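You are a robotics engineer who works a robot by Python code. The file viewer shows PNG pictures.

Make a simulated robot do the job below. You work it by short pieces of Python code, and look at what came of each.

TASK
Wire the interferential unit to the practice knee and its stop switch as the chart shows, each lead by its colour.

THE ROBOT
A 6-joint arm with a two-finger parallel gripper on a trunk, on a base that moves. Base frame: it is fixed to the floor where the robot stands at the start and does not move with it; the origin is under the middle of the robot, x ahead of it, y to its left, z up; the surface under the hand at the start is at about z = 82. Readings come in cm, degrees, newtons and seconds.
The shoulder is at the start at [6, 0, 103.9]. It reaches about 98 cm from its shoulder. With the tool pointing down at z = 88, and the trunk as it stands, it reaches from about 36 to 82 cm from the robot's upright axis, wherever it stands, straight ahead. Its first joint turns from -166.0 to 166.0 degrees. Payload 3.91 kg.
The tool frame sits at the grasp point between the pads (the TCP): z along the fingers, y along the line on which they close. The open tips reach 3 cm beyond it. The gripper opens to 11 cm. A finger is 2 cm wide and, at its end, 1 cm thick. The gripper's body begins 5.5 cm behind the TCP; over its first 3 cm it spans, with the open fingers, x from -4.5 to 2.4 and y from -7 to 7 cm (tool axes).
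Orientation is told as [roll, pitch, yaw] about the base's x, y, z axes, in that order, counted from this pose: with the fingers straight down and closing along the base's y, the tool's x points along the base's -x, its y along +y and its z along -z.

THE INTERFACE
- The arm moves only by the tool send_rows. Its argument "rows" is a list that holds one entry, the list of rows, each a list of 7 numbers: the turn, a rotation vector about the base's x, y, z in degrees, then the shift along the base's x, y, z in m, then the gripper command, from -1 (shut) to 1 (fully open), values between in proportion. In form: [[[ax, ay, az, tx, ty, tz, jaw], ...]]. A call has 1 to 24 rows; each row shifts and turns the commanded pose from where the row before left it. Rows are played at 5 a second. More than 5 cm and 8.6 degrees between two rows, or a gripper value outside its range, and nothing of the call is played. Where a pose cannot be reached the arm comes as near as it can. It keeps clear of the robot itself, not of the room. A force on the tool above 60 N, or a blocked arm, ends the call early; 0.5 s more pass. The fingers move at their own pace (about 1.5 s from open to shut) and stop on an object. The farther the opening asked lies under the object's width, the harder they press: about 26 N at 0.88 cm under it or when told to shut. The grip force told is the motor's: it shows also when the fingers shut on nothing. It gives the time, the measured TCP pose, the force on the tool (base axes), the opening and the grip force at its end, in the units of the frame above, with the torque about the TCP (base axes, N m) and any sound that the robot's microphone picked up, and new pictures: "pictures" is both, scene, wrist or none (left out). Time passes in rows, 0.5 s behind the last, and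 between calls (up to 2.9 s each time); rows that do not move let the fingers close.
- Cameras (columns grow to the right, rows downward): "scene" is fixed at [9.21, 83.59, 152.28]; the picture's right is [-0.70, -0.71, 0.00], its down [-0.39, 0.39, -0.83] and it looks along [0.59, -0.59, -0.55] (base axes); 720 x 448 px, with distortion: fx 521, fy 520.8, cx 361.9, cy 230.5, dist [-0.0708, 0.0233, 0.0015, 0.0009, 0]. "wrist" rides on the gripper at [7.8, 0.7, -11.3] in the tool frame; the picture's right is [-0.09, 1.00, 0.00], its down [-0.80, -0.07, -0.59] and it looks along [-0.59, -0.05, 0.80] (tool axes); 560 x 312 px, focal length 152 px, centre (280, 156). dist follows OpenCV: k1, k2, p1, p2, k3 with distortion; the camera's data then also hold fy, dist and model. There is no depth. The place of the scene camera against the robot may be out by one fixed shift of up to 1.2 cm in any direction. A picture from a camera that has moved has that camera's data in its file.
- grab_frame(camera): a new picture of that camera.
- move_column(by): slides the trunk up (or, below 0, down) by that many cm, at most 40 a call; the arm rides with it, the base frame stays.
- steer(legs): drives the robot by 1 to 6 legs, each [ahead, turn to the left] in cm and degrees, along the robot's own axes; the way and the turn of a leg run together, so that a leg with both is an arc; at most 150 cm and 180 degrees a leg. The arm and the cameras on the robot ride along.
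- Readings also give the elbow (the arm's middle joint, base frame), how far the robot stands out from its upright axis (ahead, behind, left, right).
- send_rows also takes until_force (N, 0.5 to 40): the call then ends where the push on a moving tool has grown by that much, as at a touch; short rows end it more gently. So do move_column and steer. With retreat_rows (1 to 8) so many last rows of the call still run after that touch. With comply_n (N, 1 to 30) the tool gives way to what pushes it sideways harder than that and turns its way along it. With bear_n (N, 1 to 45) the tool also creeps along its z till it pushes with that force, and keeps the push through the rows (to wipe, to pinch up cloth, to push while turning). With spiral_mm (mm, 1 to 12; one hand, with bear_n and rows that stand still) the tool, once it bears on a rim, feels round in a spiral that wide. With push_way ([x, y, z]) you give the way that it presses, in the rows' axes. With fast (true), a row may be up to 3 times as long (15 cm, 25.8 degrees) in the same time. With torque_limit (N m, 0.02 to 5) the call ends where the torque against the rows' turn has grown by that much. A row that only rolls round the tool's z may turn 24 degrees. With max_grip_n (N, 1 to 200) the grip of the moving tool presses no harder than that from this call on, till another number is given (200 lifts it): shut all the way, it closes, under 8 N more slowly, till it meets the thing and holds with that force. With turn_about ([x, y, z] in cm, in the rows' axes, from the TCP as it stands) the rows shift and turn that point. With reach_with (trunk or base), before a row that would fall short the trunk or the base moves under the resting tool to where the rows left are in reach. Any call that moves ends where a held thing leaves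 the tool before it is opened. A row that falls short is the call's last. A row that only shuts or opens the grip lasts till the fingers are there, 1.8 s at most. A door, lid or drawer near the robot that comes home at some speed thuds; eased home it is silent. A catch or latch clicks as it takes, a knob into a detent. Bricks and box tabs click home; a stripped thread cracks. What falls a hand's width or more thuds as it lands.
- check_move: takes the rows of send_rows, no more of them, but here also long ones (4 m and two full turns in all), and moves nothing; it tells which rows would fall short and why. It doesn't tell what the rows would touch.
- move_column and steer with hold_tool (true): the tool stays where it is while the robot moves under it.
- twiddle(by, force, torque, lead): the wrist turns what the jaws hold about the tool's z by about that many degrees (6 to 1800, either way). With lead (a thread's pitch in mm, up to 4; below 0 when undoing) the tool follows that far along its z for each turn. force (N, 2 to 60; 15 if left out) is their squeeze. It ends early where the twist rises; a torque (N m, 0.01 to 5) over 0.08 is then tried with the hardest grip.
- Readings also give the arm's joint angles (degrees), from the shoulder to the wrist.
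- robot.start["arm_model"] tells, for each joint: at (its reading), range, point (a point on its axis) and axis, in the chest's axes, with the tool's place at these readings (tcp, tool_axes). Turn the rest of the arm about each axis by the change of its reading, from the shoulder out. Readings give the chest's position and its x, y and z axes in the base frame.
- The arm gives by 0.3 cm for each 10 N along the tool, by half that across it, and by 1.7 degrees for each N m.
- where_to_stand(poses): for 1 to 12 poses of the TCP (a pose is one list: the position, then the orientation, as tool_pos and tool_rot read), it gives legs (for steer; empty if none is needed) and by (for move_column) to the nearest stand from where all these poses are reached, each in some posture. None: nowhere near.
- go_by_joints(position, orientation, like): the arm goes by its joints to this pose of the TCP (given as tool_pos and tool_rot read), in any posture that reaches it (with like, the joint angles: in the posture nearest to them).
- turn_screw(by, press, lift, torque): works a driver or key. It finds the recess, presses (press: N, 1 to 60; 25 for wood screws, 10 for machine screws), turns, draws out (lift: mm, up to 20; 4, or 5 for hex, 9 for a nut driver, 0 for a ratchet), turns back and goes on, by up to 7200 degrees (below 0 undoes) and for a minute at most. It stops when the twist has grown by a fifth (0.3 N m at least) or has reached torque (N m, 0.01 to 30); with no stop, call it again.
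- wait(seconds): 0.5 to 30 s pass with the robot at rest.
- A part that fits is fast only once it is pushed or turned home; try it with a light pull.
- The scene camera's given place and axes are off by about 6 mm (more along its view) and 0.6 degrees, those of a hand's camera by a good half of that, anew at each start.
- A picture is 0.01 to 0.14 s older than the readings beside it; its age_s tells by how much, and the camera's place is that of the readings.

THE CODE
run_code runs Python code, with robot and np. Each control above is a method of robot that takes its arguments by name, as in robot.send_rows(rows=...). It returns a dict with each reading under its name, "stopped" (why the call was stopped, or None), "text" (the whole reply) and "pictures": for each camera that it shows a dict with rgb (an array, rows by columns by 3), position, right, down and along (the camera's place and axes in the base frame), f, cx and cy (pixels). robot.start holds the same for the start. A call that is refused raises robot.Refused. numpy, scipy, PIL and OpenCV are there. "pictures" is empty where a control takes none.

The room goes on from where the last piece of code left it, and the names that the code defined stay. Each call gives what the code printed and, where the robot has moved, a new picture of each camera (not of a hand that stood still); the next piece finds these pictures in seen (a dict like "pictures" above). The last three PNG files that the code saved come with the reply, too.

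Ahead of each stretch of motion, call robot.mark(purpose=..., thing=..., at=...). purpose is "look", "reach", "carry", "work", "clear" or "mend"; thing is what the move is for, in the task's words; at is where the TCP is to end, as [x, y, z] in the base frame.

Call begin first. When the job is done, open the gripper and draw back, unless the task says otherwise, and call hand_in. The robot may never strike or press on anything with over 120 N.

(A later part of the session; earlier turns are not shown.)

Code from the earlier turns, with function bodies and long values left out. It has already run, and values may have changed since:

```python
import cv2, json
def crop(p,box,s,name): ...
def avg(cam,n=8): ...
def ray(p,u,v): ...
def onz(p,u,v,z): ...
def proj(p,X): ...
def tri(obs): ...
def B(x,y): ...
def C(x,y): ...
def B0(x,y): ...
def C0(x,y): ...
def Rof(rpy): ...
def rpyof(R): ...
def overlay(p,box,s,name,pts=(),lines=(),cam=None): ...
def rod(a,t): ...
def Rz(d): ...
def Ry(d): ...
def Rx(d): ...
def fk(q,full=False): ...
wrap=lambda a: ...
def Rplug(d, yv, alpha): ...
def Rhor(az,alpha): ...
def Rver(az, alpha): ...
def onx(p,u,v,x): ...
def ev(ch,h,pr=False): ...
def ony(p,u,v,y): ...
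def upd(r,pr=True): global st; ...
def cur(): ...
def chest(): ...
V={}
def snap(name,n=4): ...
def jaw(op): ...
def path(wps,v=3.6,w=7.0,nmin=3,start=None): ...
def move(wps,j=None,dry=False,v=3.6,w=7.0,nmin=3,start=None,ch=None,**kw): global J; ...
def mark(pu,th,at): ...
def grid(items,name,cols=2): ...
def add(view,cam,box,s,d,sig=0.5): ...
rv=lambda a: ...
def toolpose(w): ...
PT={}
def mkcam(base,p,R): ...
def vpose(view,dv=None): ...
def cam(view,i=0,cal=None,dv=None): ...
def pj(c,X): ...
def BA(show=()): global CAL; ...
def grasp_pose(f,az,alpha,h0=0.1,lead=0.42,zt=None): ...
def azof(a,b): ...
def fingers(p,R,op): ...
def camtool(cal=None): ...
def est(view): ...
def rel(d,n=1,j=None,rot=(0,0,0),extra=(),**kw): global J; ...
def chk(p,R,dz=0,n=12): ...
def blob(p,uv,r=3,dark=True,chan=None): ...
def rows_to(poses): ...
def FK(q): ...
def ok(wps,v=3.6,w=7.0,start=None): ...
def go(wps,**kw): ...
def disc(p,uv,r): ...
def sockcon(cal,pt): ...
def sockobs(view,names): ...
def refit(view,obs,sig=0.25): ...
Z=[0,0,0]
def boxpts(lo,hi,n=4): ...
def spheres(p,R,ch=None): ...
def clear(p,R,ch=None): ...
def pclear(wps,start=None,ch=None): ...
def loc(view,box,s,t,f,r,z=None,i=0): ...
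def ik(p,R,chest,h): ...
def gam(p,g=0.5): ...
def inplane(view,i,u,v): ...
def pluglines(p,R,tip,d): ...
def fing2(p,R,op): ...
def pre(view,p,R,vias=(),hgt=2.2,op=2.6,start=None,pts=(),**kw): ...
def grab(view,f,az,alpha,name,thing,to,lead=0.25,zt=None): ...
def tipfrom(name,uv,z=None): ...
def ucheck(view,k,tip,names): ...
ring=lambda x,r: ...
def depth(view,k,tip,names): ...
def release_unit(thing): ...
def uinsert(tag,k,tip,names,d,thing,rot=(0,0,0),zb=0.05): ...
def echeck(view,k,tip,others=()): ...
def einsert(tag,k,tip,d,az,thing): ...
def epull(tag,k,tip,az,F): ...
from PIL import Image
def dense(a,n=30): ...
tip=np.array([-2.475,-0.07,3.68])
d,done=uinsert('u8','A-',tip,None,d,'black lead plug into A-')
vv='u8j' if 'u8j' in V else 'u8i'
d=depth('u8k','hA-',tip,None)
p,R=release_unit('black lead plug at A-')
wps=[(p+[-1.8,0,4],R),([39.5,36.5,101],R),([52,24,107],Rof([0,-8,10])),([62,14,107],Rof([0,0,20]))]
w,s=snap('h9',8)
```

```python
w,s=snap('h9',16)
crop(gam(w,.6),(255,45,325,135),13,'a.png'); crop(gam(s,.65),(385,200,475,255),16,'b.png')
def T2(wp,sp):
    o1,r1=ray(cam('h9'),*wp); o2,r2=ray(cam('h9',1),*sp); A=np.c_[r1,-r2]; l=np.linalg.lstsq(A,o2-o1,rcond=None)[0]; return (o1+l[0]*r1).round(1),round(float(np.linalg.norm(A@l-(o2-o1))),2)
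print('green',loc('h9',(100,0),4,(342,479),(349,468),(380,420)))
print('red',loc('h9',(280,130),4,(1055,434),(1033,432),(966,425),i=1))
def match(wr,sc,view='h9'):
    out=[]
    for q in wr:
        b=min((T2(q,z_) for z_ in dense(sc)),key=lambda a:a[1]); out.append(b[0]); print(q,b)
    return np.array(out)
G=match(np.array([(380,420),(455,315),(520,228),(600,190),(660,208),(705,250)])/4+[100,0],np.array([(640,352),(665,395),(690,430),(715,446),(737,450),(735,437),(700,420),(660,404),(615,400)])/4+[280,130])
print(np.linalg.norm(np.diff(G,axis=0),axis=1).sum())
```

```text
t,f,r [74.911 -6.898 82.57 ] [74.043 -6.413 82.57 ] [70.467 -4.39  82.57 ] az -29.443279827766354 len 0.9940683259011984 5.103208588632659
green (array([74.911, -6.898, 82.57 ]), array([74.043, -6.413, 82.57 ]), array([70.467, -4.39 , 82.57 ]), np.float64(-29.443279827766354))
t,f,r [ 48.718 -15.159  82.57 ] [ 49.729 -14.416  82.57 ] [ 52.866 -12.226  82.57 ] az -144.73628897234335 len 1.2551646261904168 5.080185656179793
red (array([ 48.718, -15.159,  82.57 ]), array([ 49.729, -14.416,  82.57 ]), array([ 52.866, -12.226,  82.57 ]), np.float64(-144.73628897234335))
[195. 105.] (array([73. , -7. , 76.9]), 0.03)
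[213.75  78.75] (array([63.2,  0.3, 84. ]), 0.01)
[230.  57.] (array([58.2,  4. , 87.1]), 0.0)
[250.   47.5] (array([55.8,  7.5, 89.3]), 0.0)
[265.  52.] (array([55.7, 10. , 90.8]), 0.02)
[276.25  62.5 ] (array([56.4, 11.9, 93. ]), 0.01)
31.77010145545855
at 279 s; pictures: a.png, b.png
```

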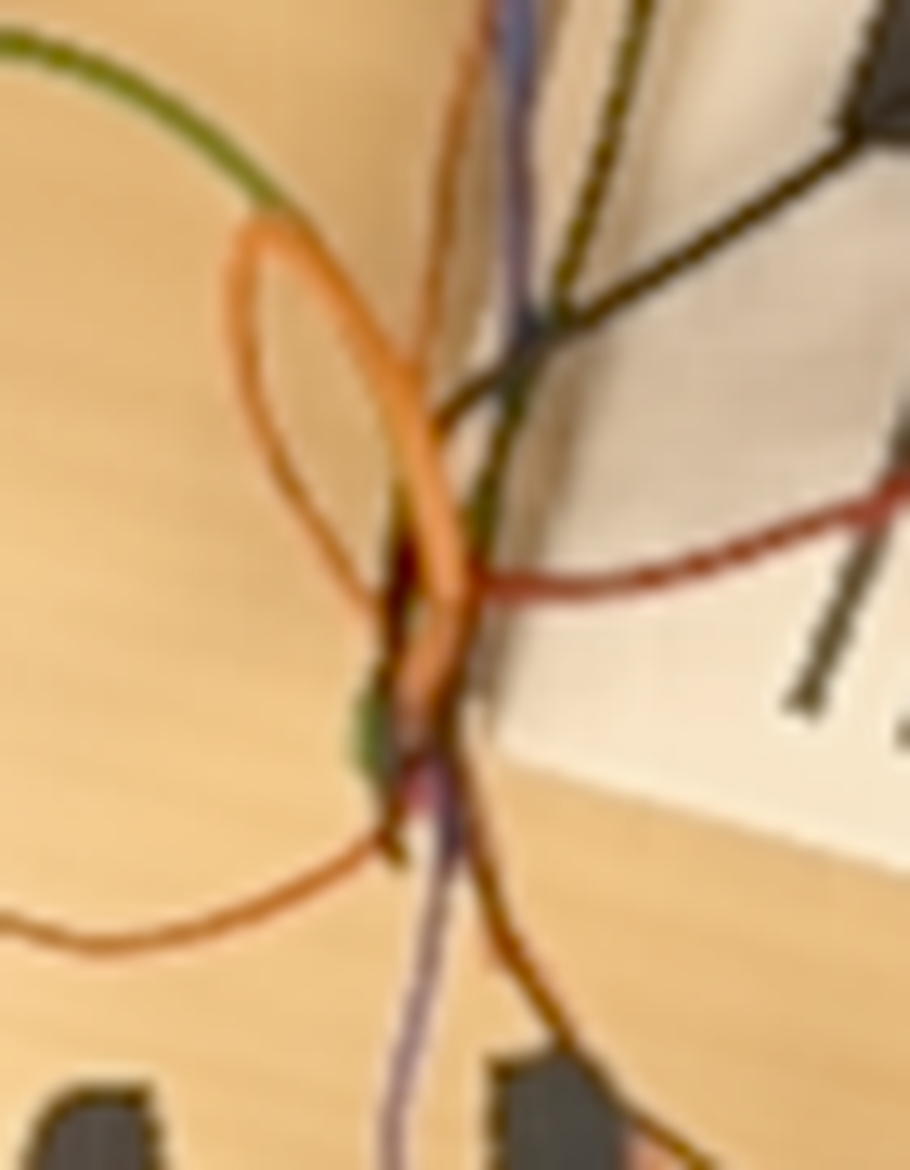

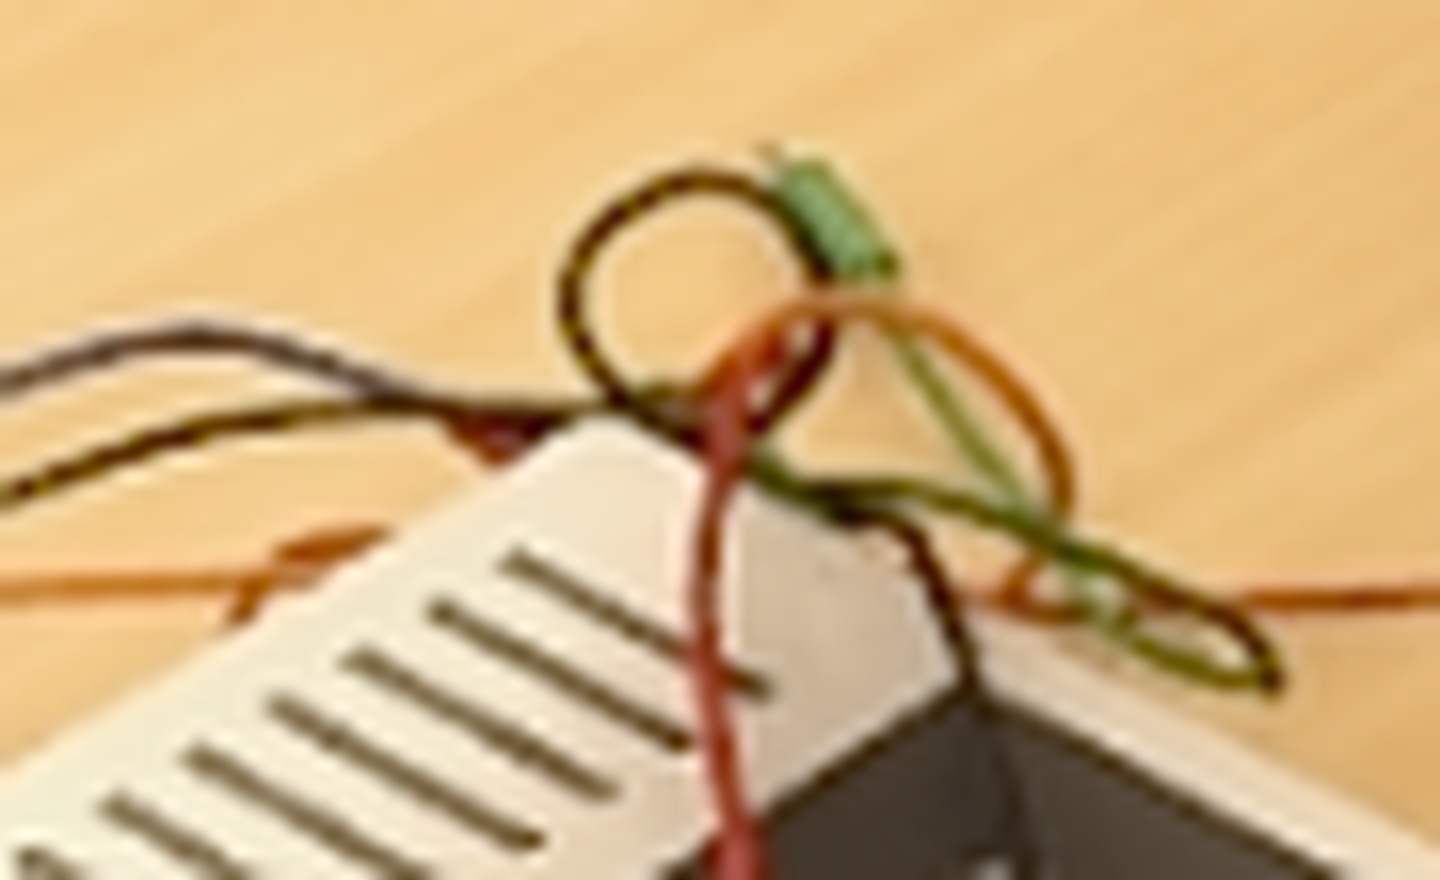

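```python
print(list(V.keys()))
crop(robot.start['pictures']['scene'],(340,150,600,300),5,'a.png')
for k in V:
    w=V[k][0]; print(k,w['P'].round(),end='; ')
```

```text
['v0', 'v1', 'v2', 'v3', 'v4', 'v5', 'v6', 'v7', 'v8', 'v9', 'v10', 'v11', 'v12', 'v13', 'v14', 'v15', 'v16', 'v17', 'v18', 'v19', 'v20', 'v21', 'v22', 'v23', 'v24', 'v25', 'v26', 'v27', 'v28', 'v29', 'v30', 'v31', 'v32', 'v33', 'g3a', 'g3b', 'v34', 'v35', 'v36', 'v37', 'v38', 'v39', 'v40', 'g4a', 'g4b', 'v41', 'v42', 'v43i', 'v43j', 'tmp', 'v44', 'v45', 'v46', 'g5a', 'g5b', 'v47', 'v48', 'v49', 'v50', 'v51', 'v52i', 'v52j', 'v53', 'v54', 'v55', 'g6a', 'g6b', 'v56', 'v57', 'v58', 'v59i', 'v59j', 'v60', 'v61', 'v62', 'g7a', 'g7b', 'c0', 'c1', 'c2', 'u7', 'u7i', 'u7j', 'u7k', 'h8', 'p8', 'g8a', 'g8b', 'c3', 'u8', 'u8i', 'u8j', 'u8k', 'u8l', 'h9']
v0 [ 42.  -6. 122.]; v1 [ 43.  -6. 122.]; v2 [ 42.  -6. 102.]; v3 [64. -7. 98.]; v4 [54. -4. 88.]; v5 [54. -3. 85.]; v6 [54. -3. 85.]; v7 [54. -3. 85.]; v8 [47.  1. 90.]; v9 [37.  9. 92.]; v10 [34.  3. 92.]; v11 [37. 19. 90.]; v12 [39. 19. 90.]; v13 [39. 19. 90.]; v14 [41. 19. 90.]; v15 [41. 19. 90.]; v16 [41. 19. 90.]; v17 [ 59.   1. 103.]; v18 [53.  2. 88.]; v19 [53.  2. 85.]; v20 [53.  2. 85.]; v21 [54.  2. 93.]; v22 [52.  2. 87.]; v23 [52.  2. 85.]; v24 [52.  2. 87.]; v25 [ 73.  19. 101.]; v26 [77. 29. 93.]; v27 [77. 29. 92.]; v28 [77. 29. 91.]; v29 [77. 29. 91.]; v30 [77. 29. 91.]; v31 [77. 29. 91.]; v32 [69. -1. 99.]; v33 [ 70. -12.  87.]; g3a [ 69. -12.  85.]; g3b [ 69. -12.  87.]; v34 [ 42.  -5. 101.]; v35 [38. 25. 90.]; v36 [40. 25. 90.]; v37 [41. 25. 90.]; v38 [41. 25. 89.]; v39 [ 68.   3. 103.]; v40 [88. -8. 87.]; g4a [87. -8. 85.]; g4b [87. -8. 87.]; v41 [48.  2. 99.]; v42 [38. 32. 89.]; v43i [40. 31. 90.]; v43j [40. 32. 90.]; tmp [74. 48. 99.]; v44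 [40. 32. 90.]; v45 [ 60.   5. 103.]; v46 [ 71. -12.  87.]; g5a [ 71. -12.  85.]; g5b [ 71. -12.  86.]; v47 [ 70. -12. 102.]; v48 [ 72. -15. 113.]; v49 [ 62.   3. 133.]; v50 [ 79.  48. 107.]; v51 [ 80.  49. 101.]; v52i [80. 49. 99.]; v52j [80. 49. 99.]; v53 [80. 49. 99.]; v54 [ 63.   3. 103.]; v55 [ 62. -18.  87.]; g6a [ 62. -18.  85.]; g6b [ 62. -18.  86.]; v56 [ 65. -19. 110.]; v57 [ 60.   2. 128.]; v58 [ 74.  48. 101.]; v59i [74. 48. 99.]; v59j [74. 48. 99.]; v60 [74. 48. 99.]; v61 [ 62.   3. 104.]; v62 [ 48. -10.  87.]; g7a [ 48. -10.  85.]; g7b [ 48. -10.  87.]; c0 [ 48. -10.  87.]; c1 [ 44.  33. 104.]; c2 [38. 44. 98.]; u7 [38. 44. 90.]; u7i [40. 44. 90.]; u7j [41. 44. 90.]; u7k [41. 44. 90.]; h8 [ 59.   5. 103.]; p8 [ 59. -14.  87.]; g8a [ 59. -13.  85.]; g8b [ 59. -13.  87.]; c3 [ 38.  37. 100.]; u8 [38. 38. 90.]; u8i [40. 38. 90.]; u8j [41. 38. 90.]; u8k [41. 38. 90.]; u8l [41. 38. 90.]; h9 [ 62.  14. 107.];
at 279 s; pictures: a.png
```

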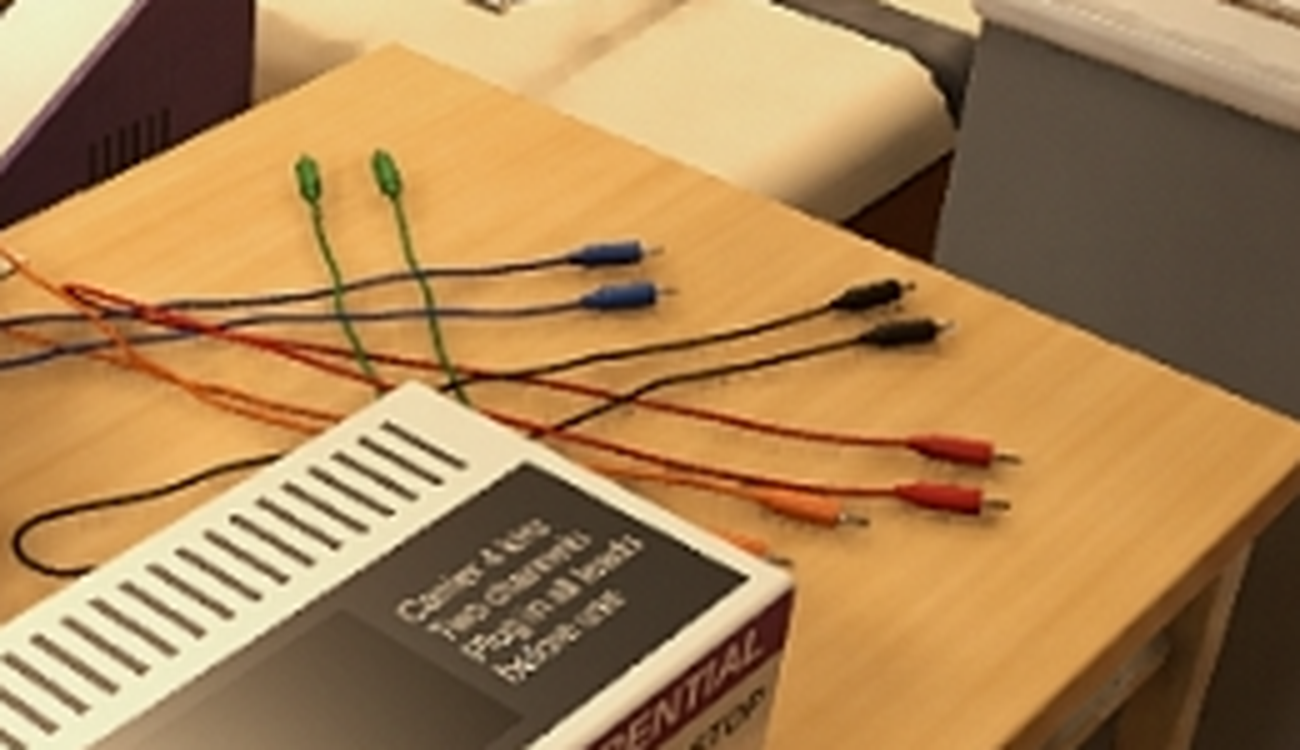

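```python
def topview(view,name,x0=38,x1=98,y0=-28,y1=32,z=82.3,S_=18,i=0):
    c=cam(view,i); ys=np.arange(y1,y0,-1/S_); xs=np.arange(x1,x0,-1/S_)
    X,Y=np.meshgrid(xs,ys,indexing='ij'); P=np.stack([X,Y,np.full_like(X,z)],-1)-np.array(c['position'])
    a=P@np.array(c['along']); u=P@np.array(c['right'])/a*c['f']+c['cx']; v=P@np.array(c['down'])/a*c['f']+c['cy']
    im=cv2.remap(V[view][0]['rgb'],(u-.5).astype('f4'),(v-.5).astype('f4'),cv2.INTER_CUBIC)
    for x in range(40,100,10):
        for y in range(-20,40,10): cv2.circle(im,(int((y1-y)*S_),int((x1-x)*S_)),3,(0,255,255),1)
    Image.fromarray(im).save(name)
topview('v1','a.png')
crop(gam(V['v61'][0],.7),(200,0,440,160),6,'b.png')
crop(gam(V['v54'][0],.7),(200,0,440,160),6,'c.png')
```

```text
at 279 s; pictures: a.png, b.png, c.png
```

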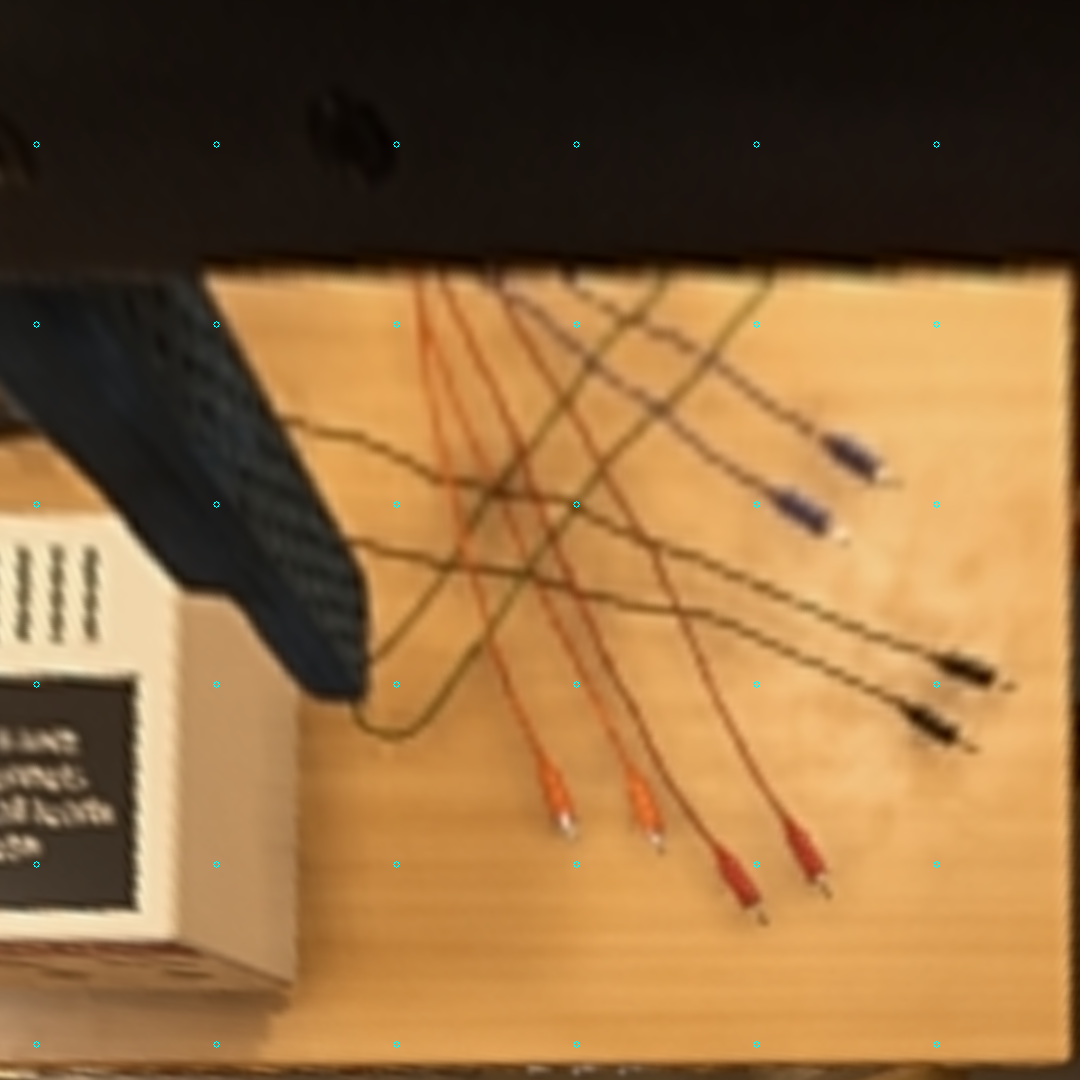

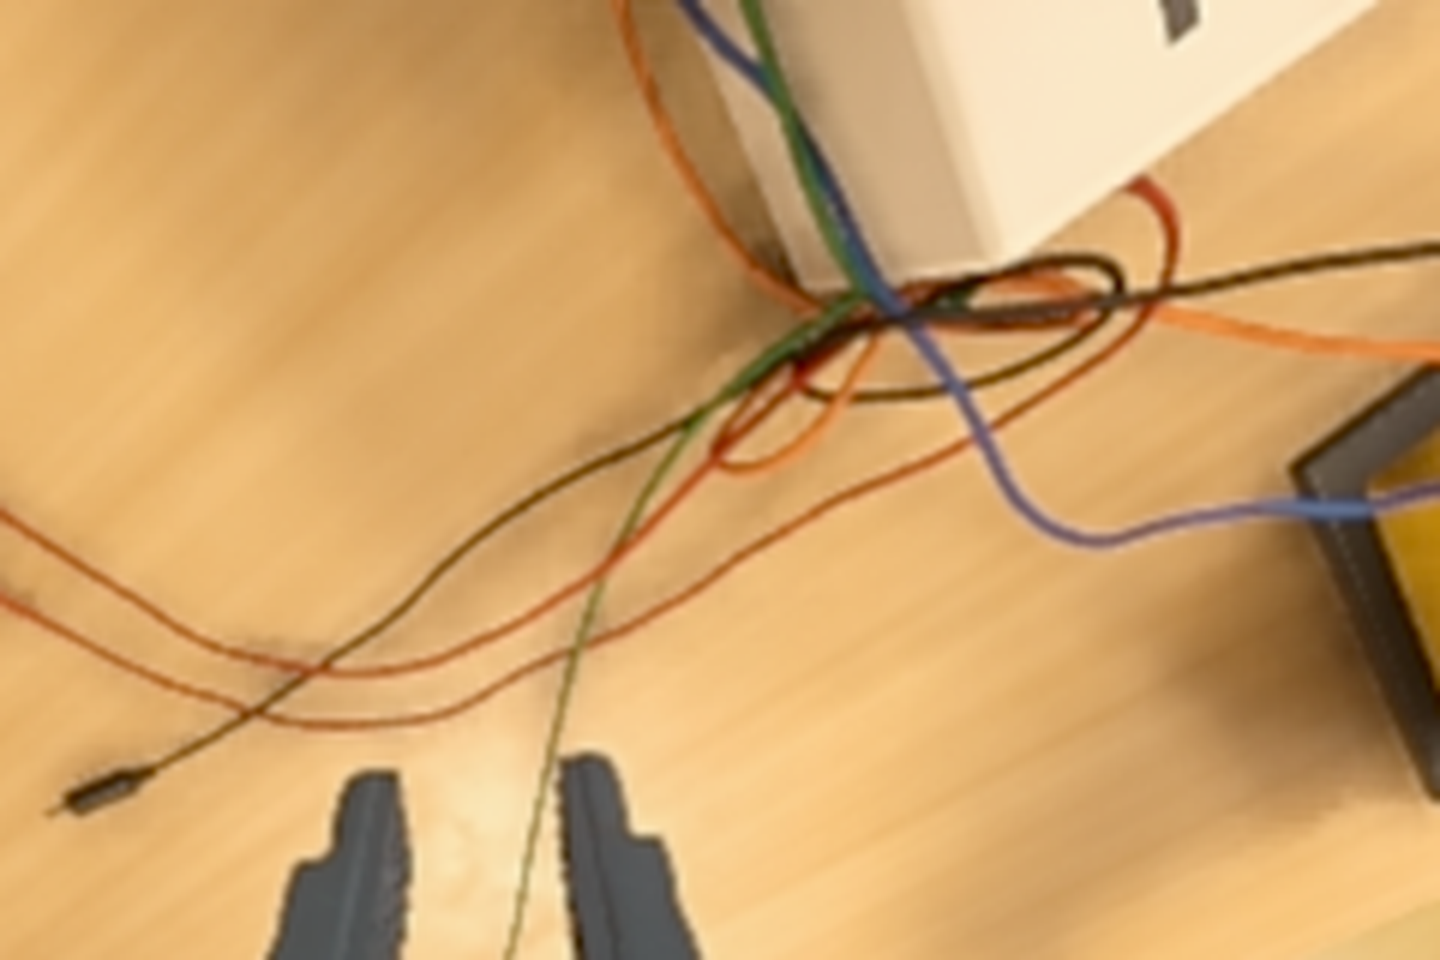

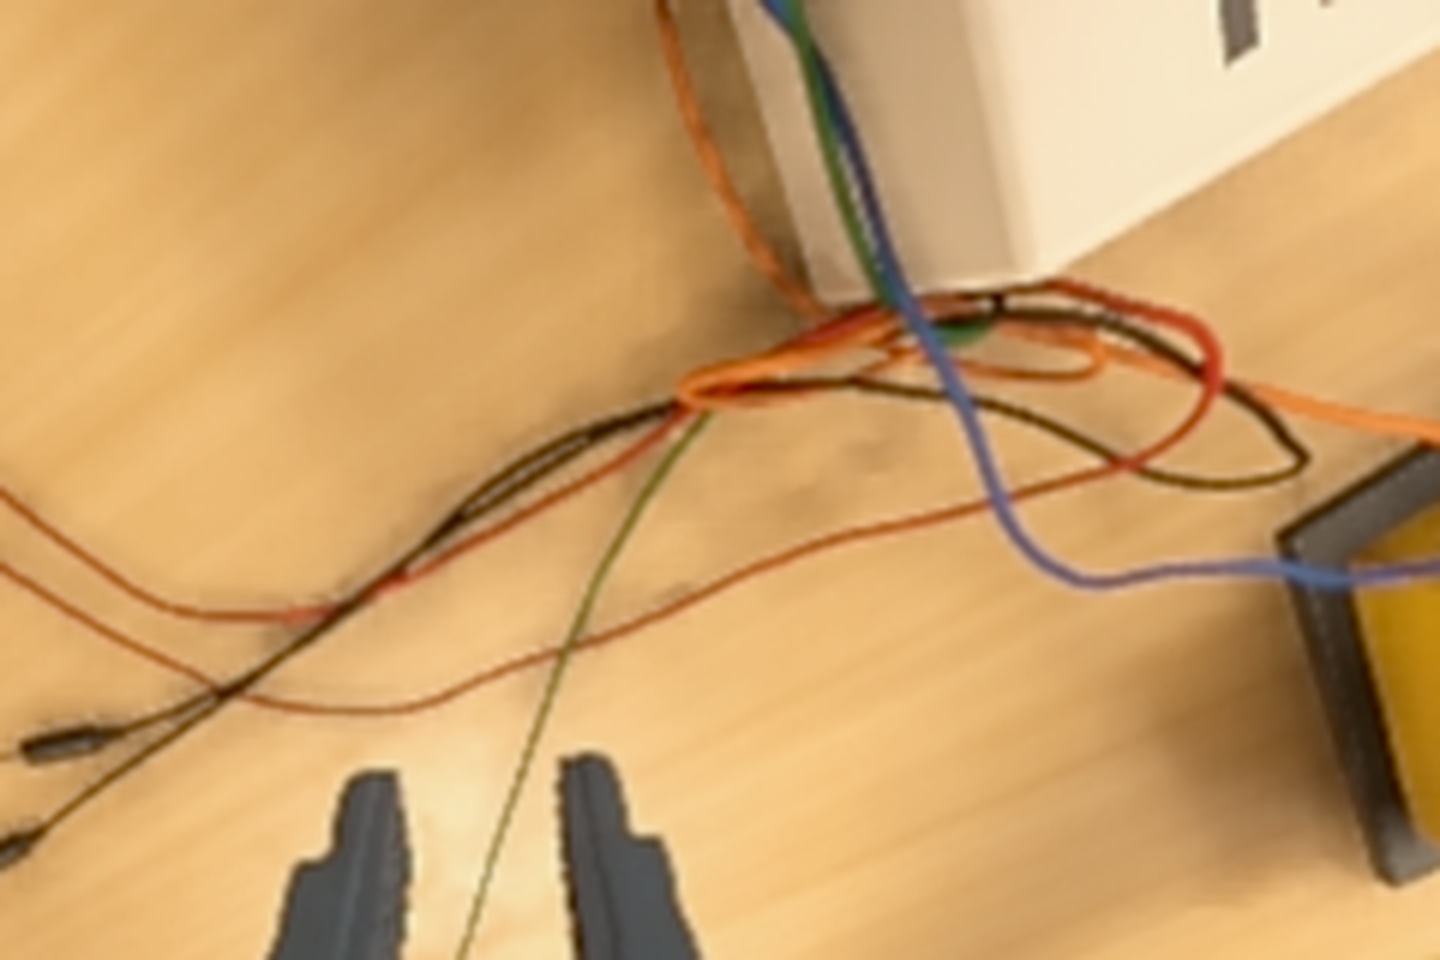

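```python
t,f,r_,az=loc('h9',(100,0),4,(342,479),(351,465),(380,420))
pg,Rg=grasp_pose(f,az,50,h0=0,lead=0.25); print(pg,clear(pg,Rg),ik(pg,Rg,*chest()))
tip5=PT['@t5']
for a in (25,35,45):
    R=Rver(a,50); pe=PT['e3']-R@tip5; print('e3',a,ik(pe,R,*chest()),clear(pe,R))
for al in (40,45):
  for a in (40,50):
    R=Rver(a,al); pe=PT['e1']-R@tip5; print('e1',al,a,ik(pe,R,*chest()),ik(pe,R,np.array([6.5,10.7,99.9]),59.5),clear(pe,R))
vias=[([67,4,103],Rof([0,10,75])),([71,-4,94],Rof([0,30,135]))]
move(vias+[(pg+[0,0,2.2],Rg)],dry=True); print(pclear(vias+[(pg+[0,0,2.2],Rg)]))
print(robot.start['arm_model'])
```

```text
t,f,r [74.911 -6.898 82.57 ] [73.809 -6.277 82.57 ] [70.467 -4.39  82.57 ] az -29.443279827766354 len 1.2652235062334012 5.103208588632659
[71.245 -4.83  84.911] {'table': (4.6, 'body')} (array([ 68.558,  40.751, 101.979, -93.983,  12.97 , -70.024]), np.float64(45.02142301432612))
e3 25 (array([ 16.782,  51.918,  56.937, -32.042,  26.067,  40.95 ]), np.float64(18.192265124142693)) {}
e3 35 (array([ 19.338,  50.719,  59.249, -11.342,  20.515,  13.963]), np.float64(20.051263640627027)) {}
e3 45 (array([ 21.956,  50.835,  59.025,  16.007,  21.13 , -19.789]), np.float64(19.868047644784312)) {}
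e1 40 40 (None, np.float64(-16.732120025529056)) (array([24.815, 54.687, 47.047,  5.487, 38.516, -8.375]), np.float64(11.229154057495322)) {}
e1 40 50 (None, np.float64(-17.958453771463823)) (array([ 26.838,  55.959,  44.571,  16.638,  41.991, -25.973]), np.float64(9.741363888850529)) {}
e1 45 40 (None, np.float64(-10.858387821473158)) (array([ 24.946,  51.378,  55.577,   8.107,  28.415, -10.998]), np.float64(17.13940429277835)) {}
e1 45 50 (None, np.float64(-12.261134609316443)) (array([ 27.255,  52.568,  53.286,  23.486,  32.756, -32.831]), np.float64(15.434181485255664)) {}
rows 22 min margin 33.7
[ 62.   14.  106.9] [ 56.  24.  83.   0.  73. -16.] 42
[ 62.6  12.9 106.7] [ 57.  25.  82.  -1.  74. -22.] 41
[ 63.9  10.1 105.9] [ 58.  28.  79.  -3.  75. -37.] 39
[ 65.2   7.6 104.9] [ 60.  31.  76.  -6.  76. -52.] 36
[ 66.4   5.3 103.7] [ 61.  33.  74.  -9.  75. -66.] 34
[ 67.4   3.1 102.4] [ 62.  34.  75. -12.  72. -79.] 35
[ 68.6   1.  101. ] [ 63.  34.  77. -17.  65. -90.] 38
[69.6 -1.  99.2] [  64.   34.   81.  -22.   56. -100.] 42
[70.5 -2.7 97. ] [  65.   34.   86.  -27.   46. -109.] 47
[71.  -3.9 94.3] [  66.   35.   91.  -33.   35. -117.] 54
[71.2 -4.6 89.5] [  68.   37.   99.  -57.   18. -103.] 48
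[71.2 -4.8 87.1] [ 69.  39. 102. -84.  13. -81.] 45
[71.2 -4.8 87.1] [ 69.  39. 102. -84.  13. -81.] 45
every row is in reach
{}
{'at': [9.95, -5.6, 0.0, 103.94, -0.01, 81.66, -9.93], 'range': [[-164.0, 164.0], [-84.0, 118.0], [0.0, 0.0], [2.0, 147.0], [-164.0, 164.0], [-115.0, 115.0], [-172.0, 172.0]], 'point': [[6.0, 0.0, -15.98], [6.0, 0.0, 0.02], [4.84, 0.2, 11.96], [5.85, 0.02, 40.19], [17.93, -2.1, 42.22], [42.45, -6.4, 38.57], [42.45, -6.4, 31.57]], 'axis': [[0.0, 0.0, -1.0], [0.1728, 0.985, 0.0], [0.0, 0.0, 0.0], [0.1728, 0.985, 0.0], [0.9745, -0.171, -0.145], [0.1728, 0.985, -0.0002], [0.0, -0.0002, -1.0]], 'slides': [False, False, False, False, False, False, False], 'tcp': [42.45, -6.4, 18.07], 'tool_axes': [[-1.0, 0.0004, 0.0], [0.0004, 1.0, -0.0002], [0.0, -0.0002, -1.0]]}
at 279 s; pictures: scene, wrist
```

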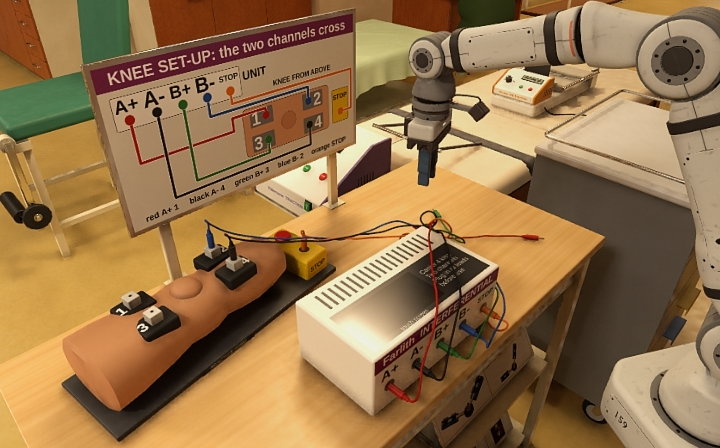

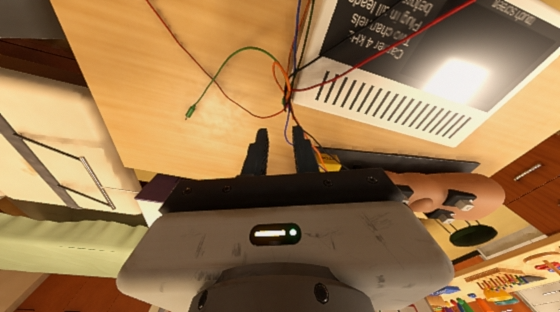

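```python
mark('reach','green lead free plug',pg)
pre('p9',pg,Rg,vias=vias,start=est('h9'),pts=[t,f,r_],v=3,op=2.6)
```

```text
{}
rows 22 min margin 33.7
stop: None | pos [71.25, -4.88, 87.13] rot [-0.3, 40.0, 150.7] F [-0.2, 0.5, -0.3] M [0.01, 0.0, -0.01] open 2.47 0.1 q [68.5, 38.3, 0.0, 102.1, -83.8, 12.7, -80.5] chest [3.03, 5.05, 99.91] {"joints allow a turn about the tool's z of": [250.0, -90.0]}
err [ 0.005 -0.05   0.019] [ 0.2   -0.113  0.336]
at 284 s; pictures: scene, wrist, a.png
```

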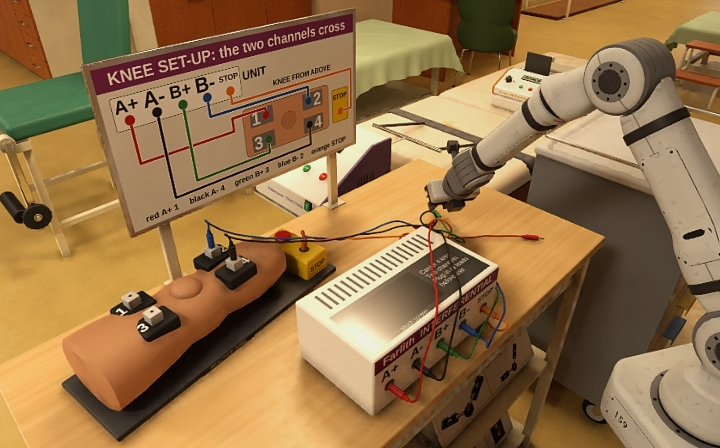

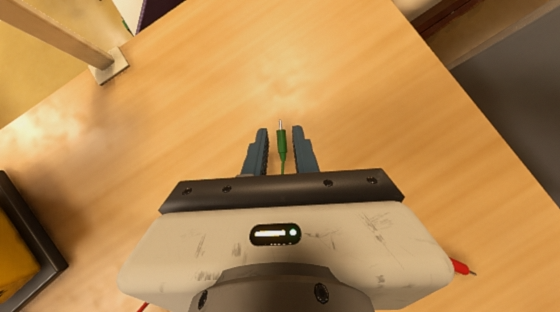

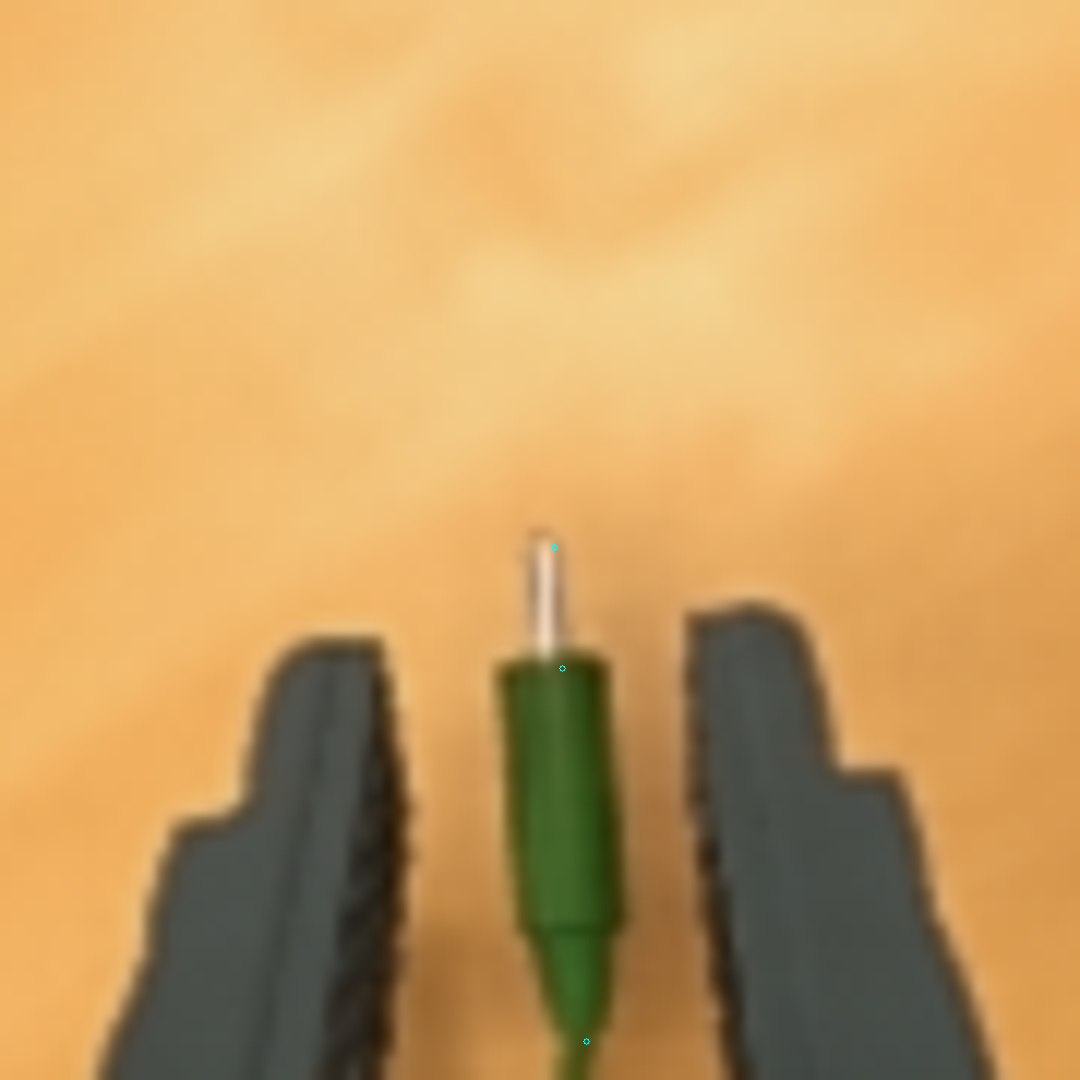

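```python
t,f,r_,az=loc('p9',(235,75),12,(543,530),(551,660),(581,1040))
grab('p9',f,az,50,'g9','green lead plug to electrode 3',PT['e3']+[-2,-1.4,3],lead=0.2)
```

```text
t,f,r [75.128 -6.898 82.57 ] [73.945 -6.226 82.57 ] [70.505 -4.351 82.57 ] az -28.85763774739598 len 1.361431875311179 5.279192884010637
rows 4 min margin 45.2
stop: None | pos [71.43, -4.76, 85.28] rot [-0.2, 40.0, 150.7] F [0.9, 0.1, 0.1] M [-0.02, 0.03, -0.01] open 2.47 0.1 q [68.5, 40.3, 0.0, 102.0, -92.5, 12.6, -71.7] chest [3.03, 5.05, 99.91] {"joints allow a turn about the tool's z of": [240.0, -100.0]}
err [0.02  0.069 0.019] [ 0.134 -0.074 -0.314]
stop: None | pos [71.33, -4.85, 84.93] rot [-0.1, 39.9, 150.8] F [-0.4, 0.9, -0.1] M [0.01, -0.02, -0.03] open 2.47 0.1 q [68.5, 40.5, 0.0, 102.1, -93.7, 12.6, -70.6] chest [3.03, 5.05, 99.9] {"joints allow a turn about the tool's z of": [240.0, -100.0], 'a touch in row 6; it went on from row 8': ''}
aim [71.41  -4.829 84.911]
stop: None | pos [71.33, -4.85, 84.91] rot [0.0, 40.0, 150.6] F [-1.1, -1.0, -0.7] M [0.0, 0.01, 0.02] open 1.06 26.0 q [68.5, 40.5, 0.0, 102.1, -93.7, 12.6, -70.5] chest [3.03, 5.05, 99.9] {'mean force': [0.13, 0.28, 0.18], "joints allow a turn about the tool's z of": [240.0, -100.0]}
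stop: None | pos [71.37, -4.82, 86.52] rot [-0.1, 40.0, 150.8] F [0.4, 0.0, 1.2] M [-0.03, 0.03, -0.02] open 1.05 26.2 q [68.5, 39.0, 0.0, 102.0, -86.6, 12.6, -77.9] chest [3.02, 5.05, 99.91] {"joints allow a turn about the tool's z of": [250.0, -90.0]}
scene box (np.int64(405), np.int64(181), np.int64(465), np.int64(231))
at 289 s; pictures: scene, wrist, a.png, b.png
```

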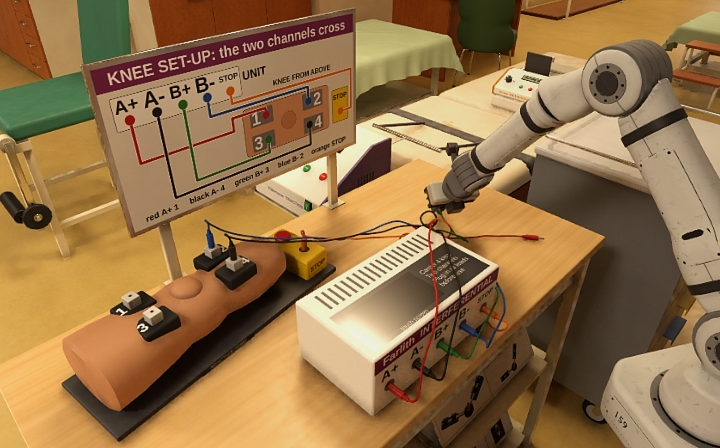

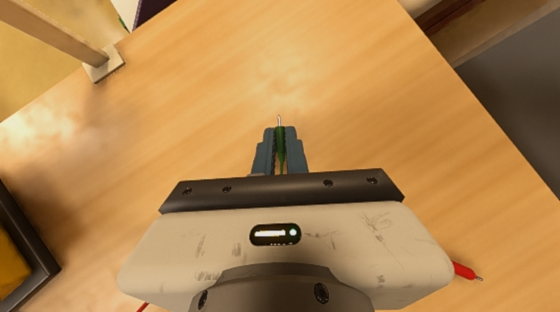

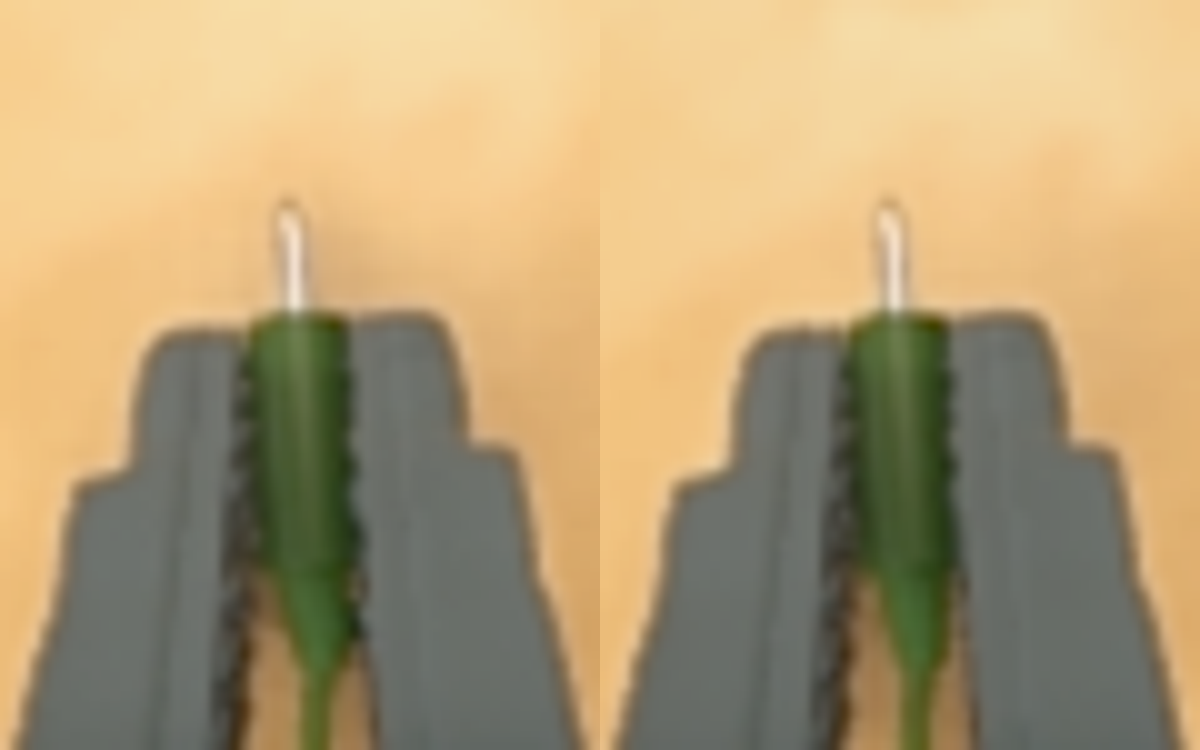

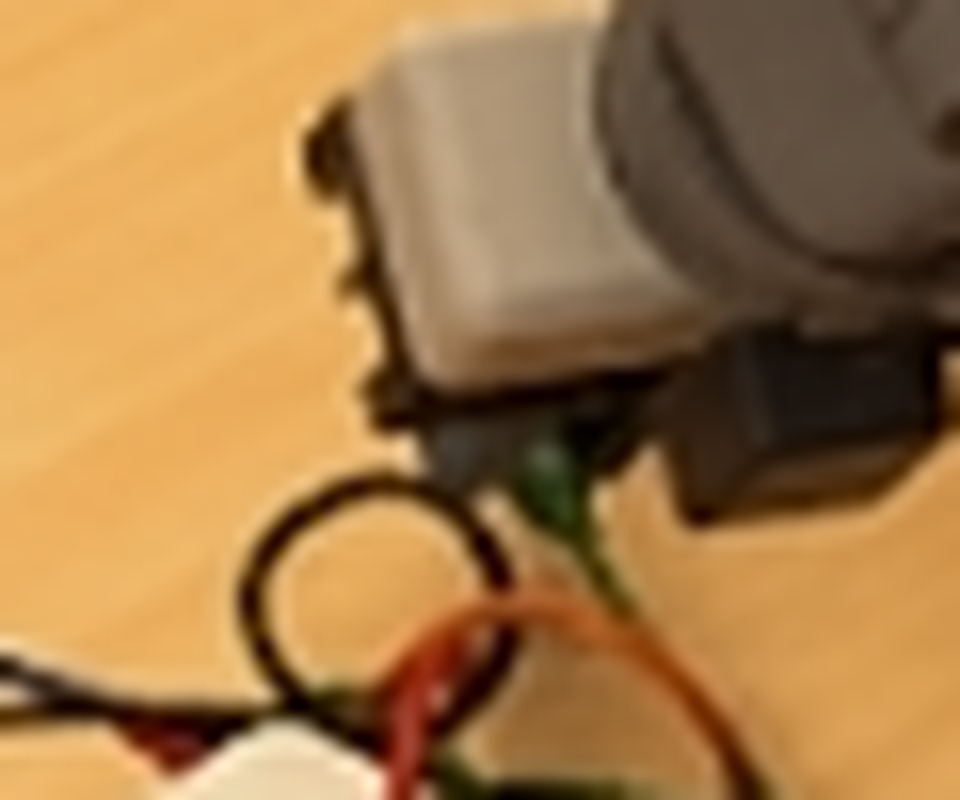

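```python
tip=tipfrom('g9',(278.9,115.0))
Re=Rver(30,50); pe=PT['e3']-Re@tip; print(pe)
wps=[([70,-4,97],Rof([0,22,135])),([64,2,112],Rof([0,-5,85])),([59,15,124],Rof([0,-25,35])),([56,30,127],Rof([0,-35,22])),([56,40,124],Rof([0,-40,22]))]
print(pclear(wps)); move(wps,dry=True); print(ok(wps))
```

```text
tip [ 1.688 -0.043  4.535]
[71.939 64.256 99.937]
{}
rows 29 min margin 24.0
[71.4 -4.8 86.5] [ 69.  39. 102. -86.  13. -78.] 45
[71.1 -4.7 89.2] [  68.   37.   99.  -52.   17. -109.] 48
[70.3 -4.2 95.3] [  68.   34.   90.  -23.   37. -131.] 41
[ 69.2  -3.4 100. ] [  68.   32.   83.  -14.   52. -128.] 44
[ 67.8  -2.2 103.9] [  68.   31.   78.   -8.   63. -120.] 38
[ 66.1  -0.7 107.4] [  69.   29.   75.   -3.   72. -110.] 35
[ 64.6   1.2 110.7] [  69.   28.   72.    3.   80. -100.] 32
[ 63.2   3.4 114.1] [ 69.  24.  73.   8.  82. -88.] 33
[ 61.9   6.2 117.6] [ 68.  19.  75.  12.  80. -74.] 35
[ 60.6   9.7 120.9] [ 65.  14.  78.  15.  76. -60.] 36
[ 59.3  13.8 123.5] [ 61.   9.  82.  15.  71. -43.] 31
[ 57.8  19.4 125.4] [ 54.   4.  86.  13.  64. -28.] 26
[ 56.2  26.8 126.8] [43.  1. 88.  5. 58. -9.] 24
[ 56.   33.9 126.5] [33.  3. 88. -3. 52.  5.] 26
[ 56.   39.3 124.3] [27.  6. 89. -9. 47. 15.] 28
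[ 56.  40. 124.] [ 26.   6.  89. -10.  46.  16.] 29
every row is in reach
True
at 289 s; pictures: scene, wrist
```

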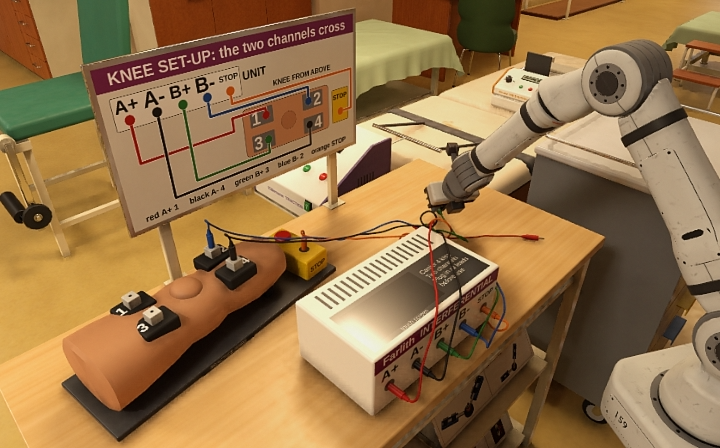

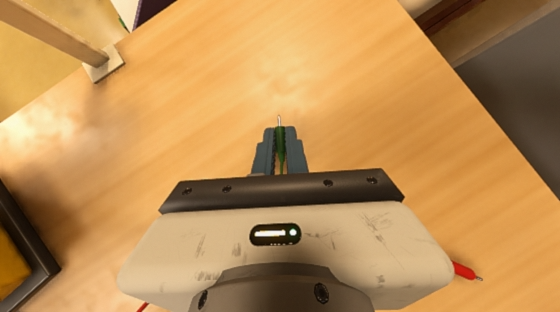

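```python
wps=[([70,-4,97],Rof([0,22,135])),([64,2,111],Rof([0,0,88])),([59,14,122],Rof([0,-14,45])),([56,30,126],Rof([0,-28,28]))]
go(wps,v=3.2)
w,s=snap('c4',6); crop(s,(280,40,560,400),4,'a.png'); crop(gam(w,.8),(60,0,420,180),4,'b.png')
```

```text
rows 25 min margin 27.5
stop: None | pos [55.93, 29.88, 126.08] rot [0.4, -28.0, 28.0] F [0.4, -0.9, -1.0] M [-0.02, 0.04, 0.0] open 1.07 26.0 q [39.3, 4.7, 0.0, 83.8, 4.5, 63.8, -9.0] chest [3.03, 5.03, 99.9] {"joints allow a turn about the tool's z of": [180.0, -160.0]}
err [-0.07 -0.12  0.08] [0.312 0.166 0.188]
at 297 s; pictures: scene, wrist, a.png, b.png
```

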